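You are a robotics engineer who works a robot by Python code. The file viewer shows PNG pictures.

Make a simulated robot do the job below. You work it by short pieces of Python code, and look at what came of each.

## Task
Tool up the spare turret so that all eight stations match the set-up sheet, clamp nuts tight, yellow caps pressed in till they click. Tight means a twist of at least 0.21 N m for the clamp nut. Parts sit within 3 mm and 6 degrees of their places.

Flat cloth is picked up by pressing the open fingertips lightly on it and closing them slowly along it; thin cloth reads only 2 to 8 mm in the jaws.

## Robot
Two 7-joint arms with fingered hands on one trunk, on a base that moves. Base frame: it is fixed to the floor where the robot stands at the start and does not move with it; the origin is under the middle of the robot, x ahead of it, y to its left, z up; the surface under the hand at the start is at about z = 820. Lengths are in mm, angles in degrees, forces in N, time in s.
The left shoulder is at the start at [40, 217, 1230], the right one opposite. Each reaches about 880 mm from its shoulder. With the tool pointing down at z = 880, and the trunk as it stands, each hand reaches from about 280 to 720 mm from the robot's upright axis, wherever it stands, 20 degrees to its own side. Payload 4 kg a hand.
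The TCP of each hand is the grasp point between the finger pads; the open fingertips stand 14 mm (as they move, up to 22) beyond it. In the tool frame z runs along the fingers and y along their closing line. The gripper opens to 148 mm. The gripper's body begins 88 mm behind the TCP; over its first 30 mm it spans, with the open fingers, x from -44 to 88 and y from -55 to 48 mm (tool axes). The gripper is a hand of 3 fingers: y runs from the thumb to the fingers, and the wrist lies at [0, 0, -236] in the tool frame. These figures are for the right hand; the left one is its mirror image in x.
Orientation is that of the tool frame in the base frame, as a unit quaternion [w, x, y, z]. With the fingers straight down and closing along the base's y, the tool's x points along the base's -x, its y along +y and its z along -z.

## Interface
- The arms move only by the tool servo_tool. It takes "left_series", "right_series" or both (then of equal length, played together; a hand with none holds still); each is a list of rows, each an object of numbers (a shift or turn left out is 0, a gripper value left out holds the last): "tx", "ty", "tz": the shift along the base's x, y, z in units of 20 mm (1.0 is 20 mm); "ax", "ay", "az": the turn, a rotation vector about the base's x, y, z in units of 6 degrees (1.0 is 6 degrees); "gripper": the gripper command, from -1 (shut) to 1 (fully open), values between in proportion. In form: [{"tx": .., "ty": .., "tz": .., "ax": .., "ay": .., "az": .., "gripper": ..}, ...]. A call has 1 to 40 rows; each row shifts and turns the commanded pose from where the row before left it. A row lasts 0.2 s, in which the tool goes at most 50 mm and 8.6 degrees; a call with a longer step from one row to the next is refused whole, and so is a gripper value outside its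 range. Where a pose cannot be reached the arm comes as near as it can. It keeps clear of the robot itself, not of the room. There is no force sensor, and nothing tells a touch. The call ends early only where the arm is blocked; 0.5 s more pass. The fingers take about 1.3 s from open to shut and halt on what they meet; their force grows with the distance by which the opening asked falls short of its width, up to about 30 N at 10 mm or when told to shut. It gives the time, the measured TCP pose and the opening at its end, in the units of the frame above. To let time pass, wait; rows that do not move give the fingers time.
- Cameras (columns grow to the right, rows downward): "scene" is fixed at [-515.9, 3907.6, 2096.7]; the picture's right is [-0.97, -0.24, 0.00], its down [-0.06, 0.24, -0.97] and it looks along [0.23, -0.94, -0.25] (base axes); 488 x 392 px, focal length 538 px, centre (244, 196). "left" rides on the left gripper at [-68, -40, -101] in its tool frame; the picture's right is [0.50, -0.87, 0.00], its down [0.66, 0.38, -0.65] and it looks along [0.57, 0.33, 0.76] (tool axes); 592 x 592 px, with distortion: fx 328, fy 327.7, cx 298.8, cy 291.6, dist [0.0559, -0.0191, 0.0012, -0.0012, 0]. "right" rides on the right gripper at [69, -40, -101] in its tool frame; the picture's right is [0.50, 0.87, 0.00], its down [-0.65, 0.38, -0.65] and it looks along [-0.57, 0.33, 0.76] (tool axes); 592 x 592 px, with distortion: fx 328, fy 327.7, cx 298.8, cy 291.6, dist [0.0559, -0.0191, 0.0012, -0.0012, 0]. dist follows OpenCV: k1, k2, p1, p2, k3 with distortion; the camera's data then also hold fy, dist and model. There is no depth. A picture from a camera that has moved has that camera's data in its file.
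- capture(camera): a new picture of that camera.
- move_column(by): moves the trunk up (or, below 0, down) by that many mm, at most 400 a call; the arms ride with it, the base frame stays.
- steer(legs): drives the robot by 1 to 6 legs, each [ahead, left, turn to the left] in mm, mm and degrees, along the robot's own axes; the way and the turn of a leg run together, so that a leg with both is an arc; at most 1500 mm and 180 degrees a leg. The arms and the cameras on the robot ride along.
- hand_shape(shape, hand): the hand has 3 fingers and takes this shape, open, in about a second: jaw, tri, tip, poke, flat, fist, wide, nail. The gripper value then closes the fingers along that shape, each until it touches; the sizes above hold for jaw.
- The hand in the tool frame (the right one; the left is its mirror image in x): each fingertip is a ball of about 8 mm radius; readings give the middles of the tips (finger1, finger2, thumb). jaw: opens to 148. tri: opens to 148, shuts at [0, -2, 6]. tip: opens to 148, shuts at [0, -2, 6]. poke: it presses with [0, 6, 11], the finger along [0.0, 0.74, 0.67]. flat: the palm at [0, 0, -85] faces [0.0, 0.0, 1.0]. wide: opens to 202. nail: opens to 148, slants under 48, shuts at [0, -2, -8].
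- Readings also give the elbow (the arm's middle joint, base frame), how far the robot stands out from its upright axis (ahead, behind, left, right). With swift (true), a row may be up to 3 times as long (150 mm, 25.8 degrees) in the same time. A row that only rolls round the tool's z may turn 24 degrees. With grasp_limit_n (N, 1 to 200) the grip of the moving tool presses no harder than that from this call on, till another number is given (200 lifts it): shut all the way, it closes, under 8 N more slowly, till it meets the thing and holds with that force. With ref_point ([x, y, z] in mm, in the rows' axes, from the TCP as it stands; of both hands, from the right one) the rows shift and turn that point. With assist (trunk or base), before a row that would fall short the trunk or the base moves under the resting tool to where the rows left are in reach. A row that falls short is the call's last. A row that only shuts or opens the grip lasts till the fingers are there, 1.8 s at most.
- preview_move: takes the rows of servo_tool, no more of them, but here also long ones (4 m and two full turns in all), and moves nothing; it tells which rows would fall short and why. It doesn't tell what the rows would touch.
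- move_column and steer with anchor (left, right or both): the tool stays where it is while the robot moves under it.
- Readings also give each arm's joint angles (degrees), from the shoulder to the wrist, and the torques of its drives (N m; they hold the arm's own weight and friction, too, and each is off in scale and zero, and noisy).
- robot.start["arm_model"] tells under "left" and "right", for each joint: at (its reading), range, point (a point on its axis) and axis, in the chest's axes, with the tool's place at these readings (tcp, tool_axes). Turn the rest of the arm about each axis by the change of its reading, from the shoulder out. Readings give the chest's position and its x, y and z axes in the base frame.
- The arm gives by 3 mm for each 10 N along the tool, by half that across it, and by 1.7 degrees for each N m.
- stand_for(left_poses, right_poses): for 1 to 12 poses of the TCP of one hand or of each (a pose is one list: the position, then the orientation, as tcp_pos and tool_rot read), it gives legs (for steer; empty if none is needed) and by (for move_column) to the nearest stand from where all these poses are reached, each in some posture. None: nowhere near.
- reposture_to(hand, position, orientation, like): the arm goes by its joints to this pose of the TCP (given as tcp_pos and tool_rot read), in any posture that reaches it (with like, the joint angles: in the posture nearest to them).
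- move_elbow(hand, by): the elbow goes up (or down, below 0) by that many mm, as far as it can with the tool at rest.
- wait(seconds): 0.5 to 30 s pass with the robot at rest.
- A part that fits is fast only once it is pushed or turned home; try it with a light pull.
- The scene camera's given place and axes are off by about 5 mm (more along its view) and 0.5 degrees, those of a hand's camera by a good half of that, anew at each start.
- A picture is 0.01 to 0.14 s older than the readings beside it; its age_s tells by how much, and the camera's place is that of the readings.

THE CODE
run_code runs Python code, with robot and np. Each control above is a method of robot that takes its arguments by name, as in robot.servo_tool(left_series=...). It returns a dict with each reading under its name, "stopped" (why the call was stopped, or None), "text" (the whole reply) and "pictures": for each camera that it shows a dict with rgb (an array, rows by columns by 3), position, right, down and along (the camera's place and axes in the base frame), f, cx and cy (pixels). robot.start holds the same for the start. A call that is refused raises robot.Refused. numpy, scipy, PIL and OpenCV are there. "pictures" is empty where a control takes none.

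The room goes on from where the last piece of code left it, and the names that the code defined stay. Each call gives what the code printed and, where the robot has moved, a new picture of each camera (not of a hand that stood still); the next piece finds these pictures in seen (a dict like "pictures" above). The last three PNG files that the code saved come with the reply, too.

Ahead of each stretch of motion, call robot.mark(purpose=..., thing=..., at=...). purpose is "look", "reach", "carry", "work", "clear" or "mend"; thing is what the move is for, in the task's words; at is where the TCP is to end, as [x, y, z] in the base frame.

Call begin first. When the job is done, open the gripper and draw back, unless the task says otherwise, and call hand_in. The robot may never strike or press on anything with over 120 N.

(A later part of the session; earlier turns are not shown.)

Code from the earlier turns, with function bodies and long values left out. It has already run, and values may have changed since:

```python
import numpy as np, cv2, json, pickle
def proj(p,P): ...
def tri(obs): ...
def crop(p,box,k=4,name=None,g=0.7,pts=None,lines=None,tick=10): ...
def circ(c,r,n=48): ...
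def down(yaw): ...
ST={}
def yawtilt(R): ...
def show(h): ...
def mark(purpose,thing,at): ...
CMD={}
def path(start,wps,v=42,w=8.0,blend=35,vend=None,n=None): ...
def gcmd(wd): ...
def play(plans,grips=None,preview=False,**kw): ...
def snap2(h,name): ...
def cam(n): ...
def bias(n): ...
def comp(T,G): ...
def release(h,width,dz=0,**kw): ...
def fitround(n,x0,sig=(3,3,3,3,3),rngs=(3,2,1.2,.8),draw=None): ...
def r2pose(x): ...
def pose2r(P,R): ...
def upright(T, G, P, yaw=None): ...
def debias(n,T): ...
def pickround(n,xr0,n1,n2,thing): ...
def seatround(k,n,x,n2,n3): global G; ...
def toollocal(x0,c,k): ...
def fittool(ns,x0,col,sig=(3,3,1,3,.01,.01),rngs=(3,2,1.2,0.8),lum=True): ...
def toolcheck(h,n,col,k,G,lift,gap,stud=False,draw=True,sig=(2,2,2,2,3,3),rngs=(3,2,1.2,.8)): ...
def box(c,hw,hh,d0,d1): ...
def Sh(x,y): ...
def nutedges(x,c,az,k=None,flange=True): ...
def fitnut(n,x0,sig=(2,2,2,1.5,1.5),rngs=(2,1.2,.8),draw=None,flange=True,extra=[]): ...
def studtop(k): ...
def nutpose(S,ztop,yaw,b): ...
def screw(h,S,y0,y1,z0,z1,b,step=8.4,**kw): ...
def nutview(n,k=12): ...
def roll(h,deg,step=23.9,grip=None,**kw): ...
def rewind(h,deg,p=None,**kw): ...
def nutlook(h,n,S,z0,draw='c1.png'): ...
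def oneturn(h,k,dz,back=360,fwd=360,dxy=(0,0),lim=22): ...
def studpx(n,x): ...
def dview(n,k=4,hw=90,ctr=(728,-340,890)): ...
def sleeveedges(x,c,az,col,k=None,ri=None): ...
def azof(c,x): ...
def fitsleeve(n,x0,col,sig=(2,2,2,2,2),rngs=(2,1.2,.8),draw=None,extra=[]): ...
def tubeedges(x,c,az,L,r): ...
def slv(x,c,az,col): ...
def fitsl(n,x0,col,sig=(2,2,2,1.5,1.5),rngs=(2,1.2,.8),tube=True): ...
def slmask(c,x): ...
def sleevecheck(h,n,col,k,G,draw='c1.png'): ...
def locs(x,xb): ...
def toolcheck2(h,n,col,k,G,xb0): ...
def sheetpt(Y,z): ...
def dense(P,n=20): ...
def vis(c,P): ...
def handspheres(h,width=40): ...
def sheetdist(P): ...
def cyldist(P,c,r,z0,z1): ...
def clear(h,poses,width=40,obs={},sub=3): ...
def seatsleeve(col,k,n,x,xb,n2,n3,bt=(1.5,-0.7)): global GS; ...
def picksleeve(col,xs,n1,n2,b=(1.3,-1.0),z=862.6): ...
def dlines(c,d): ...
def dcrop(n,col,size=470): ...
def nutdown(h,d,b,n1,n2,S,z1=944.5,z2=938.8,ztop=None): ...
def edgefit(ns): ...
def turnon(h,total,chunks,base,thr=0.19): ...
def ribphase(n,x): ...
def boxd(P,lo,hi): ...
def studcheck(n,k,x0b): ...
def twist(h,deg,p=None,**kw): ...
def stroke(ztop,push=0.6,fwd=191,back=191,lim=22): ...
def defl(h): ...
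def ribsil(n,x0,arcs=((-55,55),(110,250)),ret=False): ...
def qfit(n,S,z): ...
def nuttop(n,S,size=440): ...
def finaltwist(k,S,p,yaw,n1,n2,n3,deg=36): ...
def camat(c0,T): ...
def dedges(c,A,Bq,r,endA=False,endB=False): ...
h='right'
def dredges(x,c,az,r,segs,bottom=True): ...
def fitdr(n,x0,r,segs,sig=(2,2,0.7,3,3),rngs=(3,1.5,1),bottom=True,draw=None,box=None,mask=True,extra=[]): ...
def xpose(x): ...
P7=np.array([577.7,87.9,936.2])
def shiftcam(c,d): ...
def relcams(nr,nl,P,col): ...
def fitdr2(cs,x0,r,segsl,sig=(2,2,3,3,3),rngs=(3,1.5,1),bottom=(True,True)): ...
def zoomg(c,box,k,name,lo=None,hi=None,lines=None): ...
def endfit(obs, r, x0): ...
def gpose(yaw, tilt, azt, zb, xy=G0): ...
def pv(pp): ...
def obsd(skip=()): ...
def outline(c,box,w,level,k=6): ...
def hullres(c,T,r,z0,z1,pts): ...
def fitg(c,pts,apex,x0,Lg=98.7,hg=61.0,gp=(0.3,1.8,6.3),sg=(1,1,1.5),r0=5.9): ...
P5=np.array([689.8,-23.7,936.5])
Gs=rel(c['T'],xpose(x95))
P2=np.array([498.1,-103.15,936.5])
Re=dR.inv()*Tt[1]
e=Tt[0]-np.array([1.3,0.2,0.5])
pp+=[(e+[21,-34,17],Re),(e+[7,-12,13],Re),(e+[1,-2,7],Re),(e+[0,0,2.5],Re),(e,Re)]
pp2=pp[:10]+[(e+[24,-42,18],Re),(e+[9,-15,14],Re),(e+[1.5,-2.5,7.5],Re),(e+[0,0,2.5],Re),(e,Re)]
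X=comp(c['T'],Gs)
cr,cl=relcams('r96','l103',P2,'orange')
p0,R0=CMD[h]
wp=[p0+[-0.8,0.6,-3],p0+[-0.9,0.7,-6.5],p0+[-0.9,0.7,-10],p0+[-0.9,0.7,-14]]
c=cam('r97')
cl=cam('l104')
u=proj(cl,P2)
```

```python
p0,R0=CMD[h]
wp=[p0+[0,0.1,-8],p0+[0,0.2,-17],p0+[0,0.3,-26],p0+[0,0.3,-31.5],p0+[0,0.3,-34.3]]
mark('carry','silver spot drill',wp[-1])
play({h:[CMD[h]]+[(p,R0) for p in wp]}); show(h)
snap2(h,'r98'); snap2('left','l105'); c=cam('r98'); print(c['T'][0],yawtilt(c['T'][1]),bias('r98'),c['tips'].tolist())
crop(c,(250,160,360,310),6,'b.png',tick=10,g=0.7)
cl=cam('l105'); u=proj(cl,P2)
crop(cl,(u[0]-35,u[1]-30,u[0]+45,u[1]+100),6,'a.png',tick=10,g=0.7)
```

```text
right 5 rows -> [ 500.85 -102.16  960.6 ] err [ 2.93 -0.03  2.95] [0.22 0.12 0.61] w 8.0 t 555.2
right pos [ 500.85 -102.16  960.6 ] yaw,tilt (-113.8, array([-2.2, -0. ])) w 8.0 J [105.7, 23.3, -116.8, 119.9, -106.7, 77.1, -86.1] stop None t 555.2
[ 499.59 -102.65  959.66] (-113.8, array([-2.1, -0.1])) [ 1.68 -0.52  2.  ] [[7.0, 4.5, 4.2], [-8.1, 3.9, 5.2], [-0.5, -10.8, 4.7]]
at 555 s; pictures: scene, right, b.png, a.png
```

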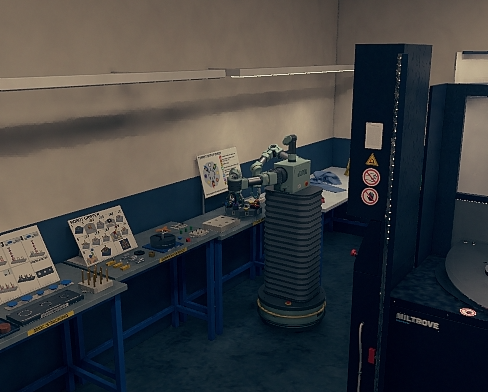

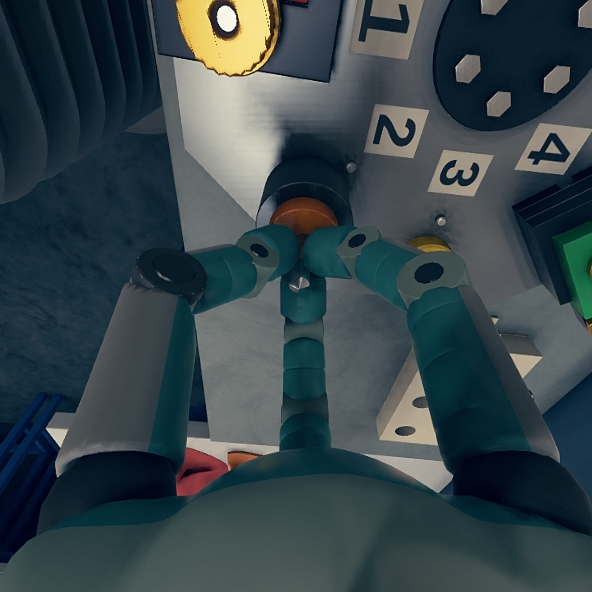

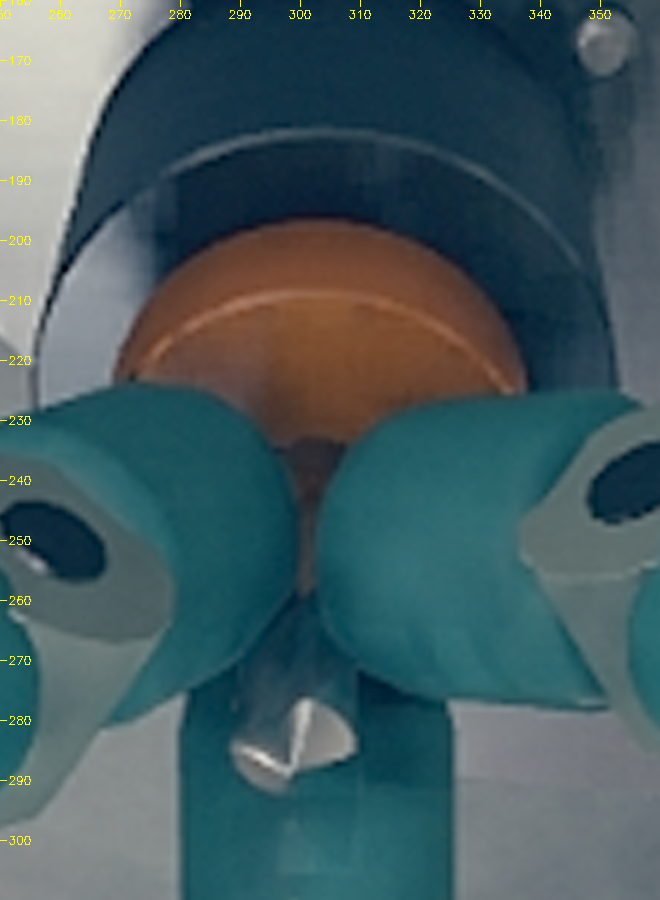

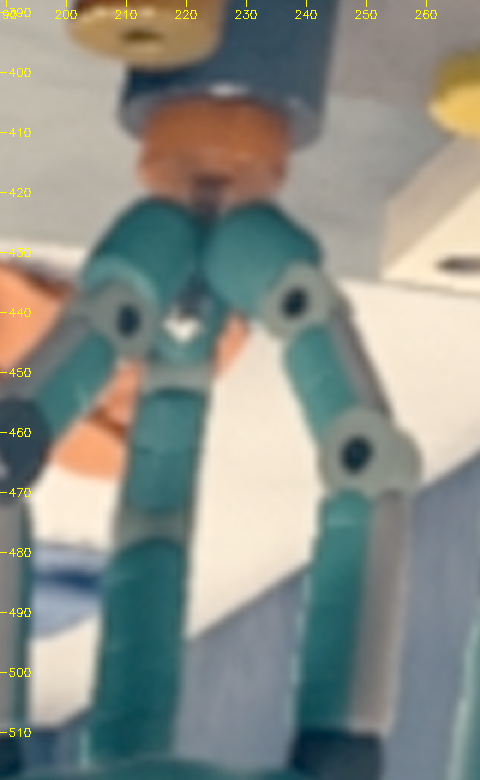

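```python
p0,R0=CMD[h]
e=np.array([455.,-130,1090.])
mark('clear','silver spot drill',e)
release(h,26,grasp_limit_n=200)
up=[CMD[h]]+[(p0+[0,0,dz],R0) for dz in (12,34)]
rest=path(up[-1],[(p0+[-4,-2,70],R0),(e,down(250))],v=36,blend=25,vend=8)
pp=up+rest[1:]
gr=[gcmd(26)]*3+[gcmd(w) for w in np.linspace(40,110,len(pp)-3)]
print(len(pp),clear(h,pp[2:],110,obs=obsd()))
play({h:pp},grips={h:gr}); show(h)
snap2(h,'r99'); snap2('left','l106')
crop(cam('l106'),(150,270,470,500),4,'a.png',tick=20,g=0.7)
crop(cam('r99'),(120,0,592,400),2,'b.png',tick=50,g=0.7)
```

```text
right grip -> 26.4 [[17.3, 9.6, 5.9], [-17.8, 10.7, 6.0], [-0.1, -21.0, 5.6]] None t 556.5
7 {'sheet': (185.1, [498, -102, 992]), 'purple': (132.5, [498, -102, 992]), 'white': (120.8, [498, -102, 992]), 'nut1': (53.7, [498, -102, 992]), 'cap8': (129.3, [498, -102, 992]), 'nut6': (136.5, [498, -102, 992]), 'nut4': (102.2, [498, -102, 992]), 'orange': (56.4, [498, -102, 992]), 'reamer': (126.4, [498, -102, 992]), 'golddrill': (115.4, [498, -102, 992])}
right 6 rows -> [ 455.35 -130.96 1091.1 ] err [ 0.35 -0.96  1.1 ] [-0.    0.    0.67] w 104.0 t 558.3
right pos [ 455.35 -130.96 1091.1 ] yaw,tilt (-109.3, array([0., 0.])) w 104.0 J [122.1, 31.0, -107.7, 130.1, -94.0, 86.9, -94.2] stop None t 558.3
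at 558 s; pictures: scene, right, a.png, b.png
```

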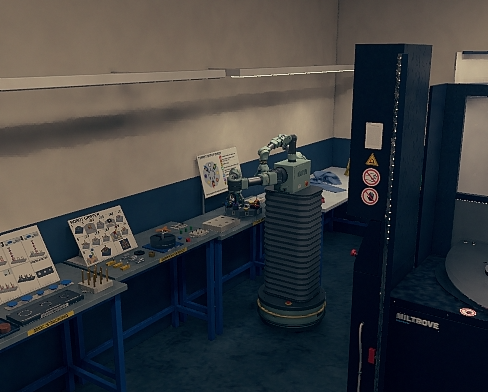

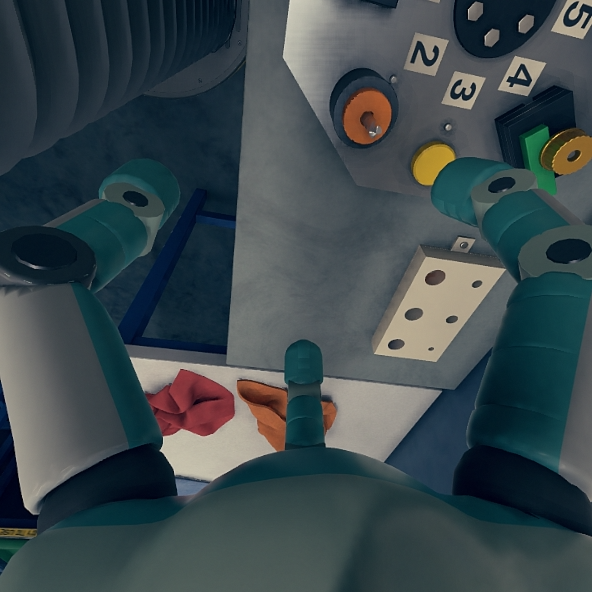

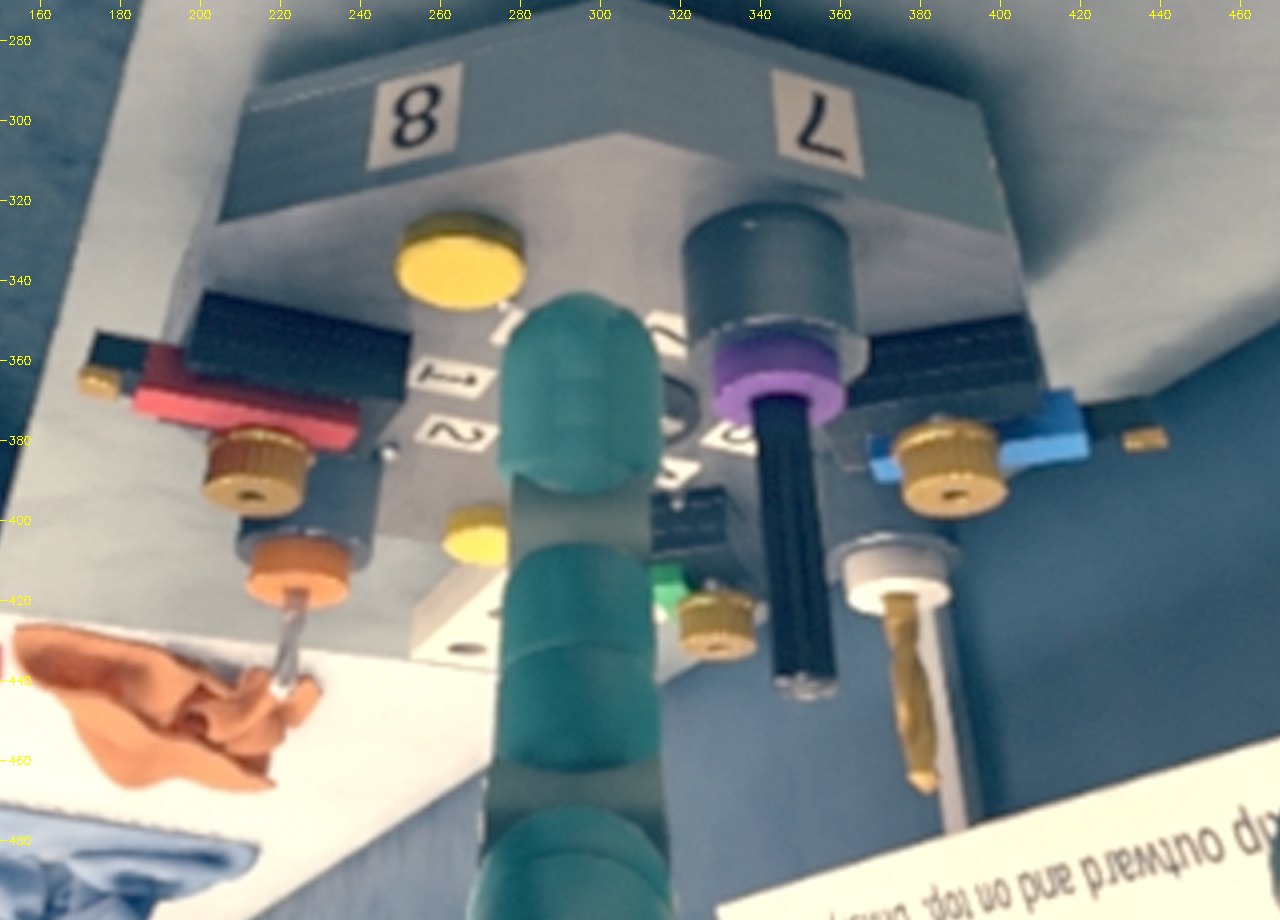

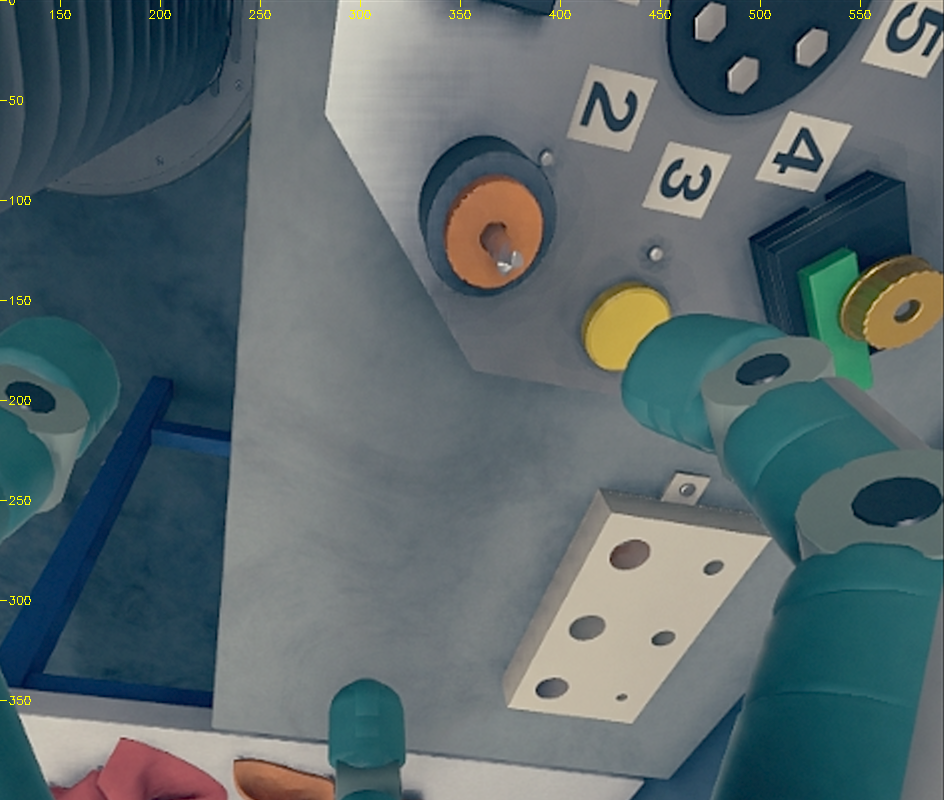

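```python
a=cam('l93'); b=cam('l106')
ga=cv2.cvtColor(a['rgb'],cv2.COLOR_RGB2GRAY).astype(np.float32); gb=cv2.cvtColor(b['rgb'],cv2.COLOR_RGB2GRAY).astype(np.float32)
for k,box in dict(red=(168,350,240,382),nut1=(199,375,230,400),cap8=(247,320,283,350),cap3=(258,395,274,413),purple=(325,345,365,367),blue=(400,360,445,392),nut6=(372,372,404,401),nut4=(317,415,341,437),white=(358,402,391,416),orange=(208,402,244,415),label7=(340,285,368,316)).items():
    x0,y0,x1,y1=box; A=ga[y0:y1,x0:x1]; Wm=np.eye(2,3,dtype=np.float32); Wm[:,2]=3
    cc_,Wm=cv2.findTransformECC(A,gb[y0-3:y1+3,x0-3:x1+3],Wm,cv2.MOTION_TRANSLATION,(3,60,1e-5),None,1)
    print(k,np.round(Wm[:,2]-3,2),round(cc_,3))
def ztip(c,P,uv):
    zs=np.arange(940,1030,0.1); u=proj(c,np.c_[np.full(len(zs),P[0]),np.full(len(zs),P[1]),zs]); i=np.argmin(np.abs(u[:,1]-uv[1])); return round(zs[i],1),round(u[i,0]-uv[0],1)
off=np.array([1.2,0.2,1.2]); cl=shiftcam(b,off)
print('reamer',ztip(cl,P7,(351.2,441.5)),'gold',ztip(cl,P5,(380.8,468)),'silver',ztip(cl,P2,(220,444.3)))
print(ST['left_gripper_width'],ST['right_gripper_width'])
from PIL import Image
Image.fromarray(b['rgb']).rotate(180).resize((1184,1184),Image.BICUBIC).save('a.png')
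```

```text
red [ 0.08 -0.4 ] 0.992
nut1 [ 0.13 -0.42] 0.971
cap8 [ 0.16 -0.47] 0.985
cap3 [-0.14 -0.25] 0.989
purple [-0.3  -0.51] 0.948
blue [-0.34 -0.58] 0.99
nut6 [-0.31 -0.52] 0.99
nut4 [-0.16 -0.33] 0.918
white [-0.37 -0.57] 0.987
orange [-0.06 -0.33] 0.94
label7 [-0.25 -0.39] 0.994
reamer (np.float64(1005.1), np.float64(-0.6)) gold (np.float64(996.3), np.float64(1.1)) silver (np.float64(970.5), np.float64(0.1))
98.2 104.0
at 558 s; pictures: a.png
```

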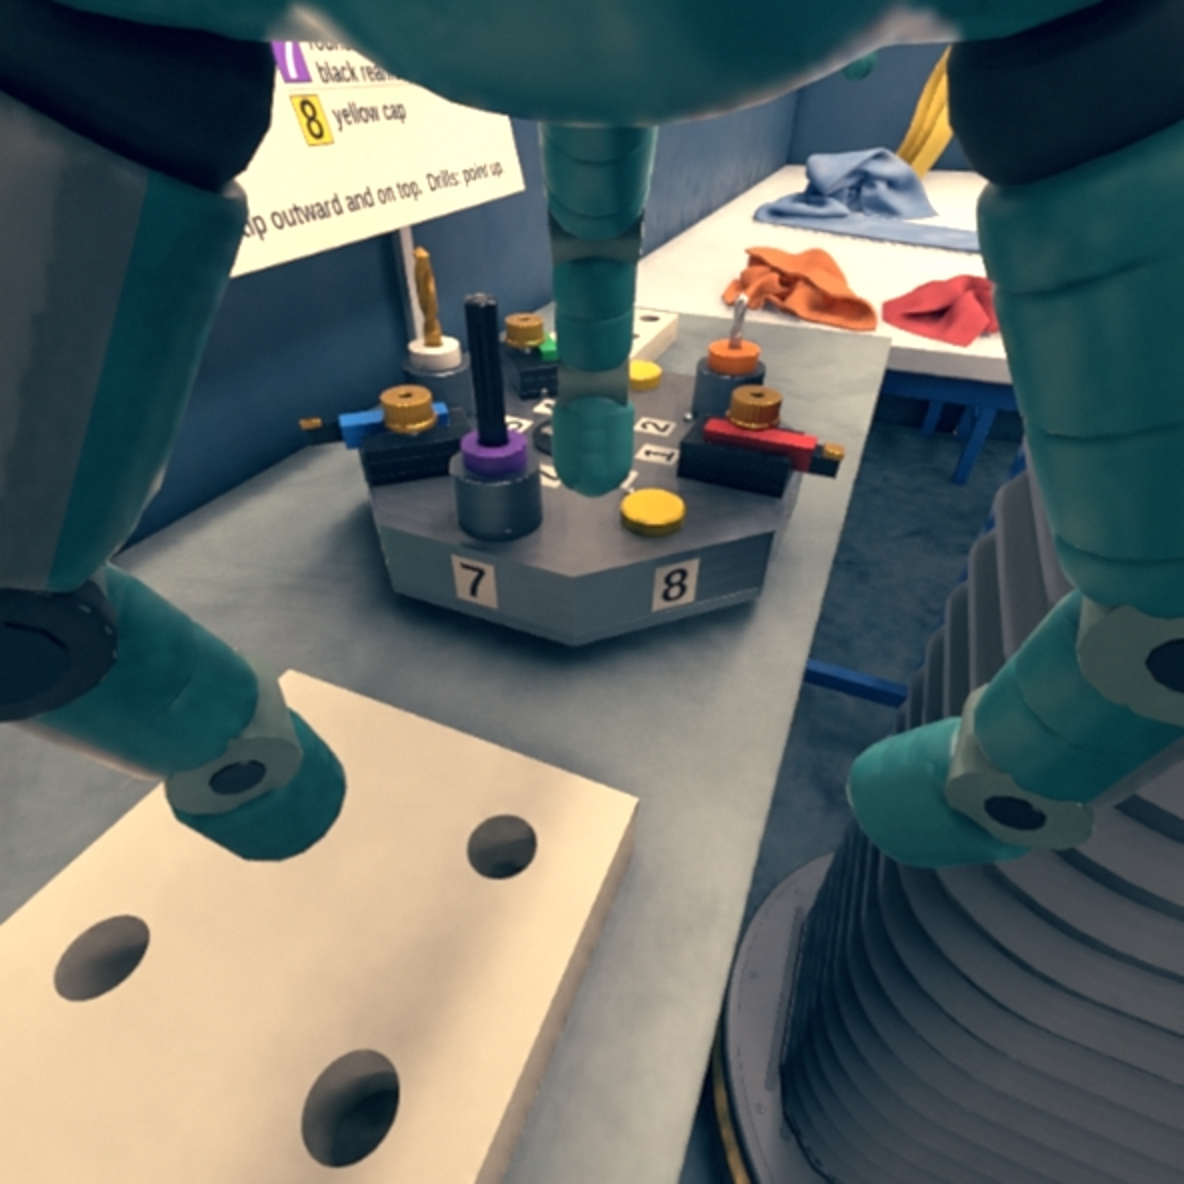

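Request:
hand_in()

```text
Handed in.
```

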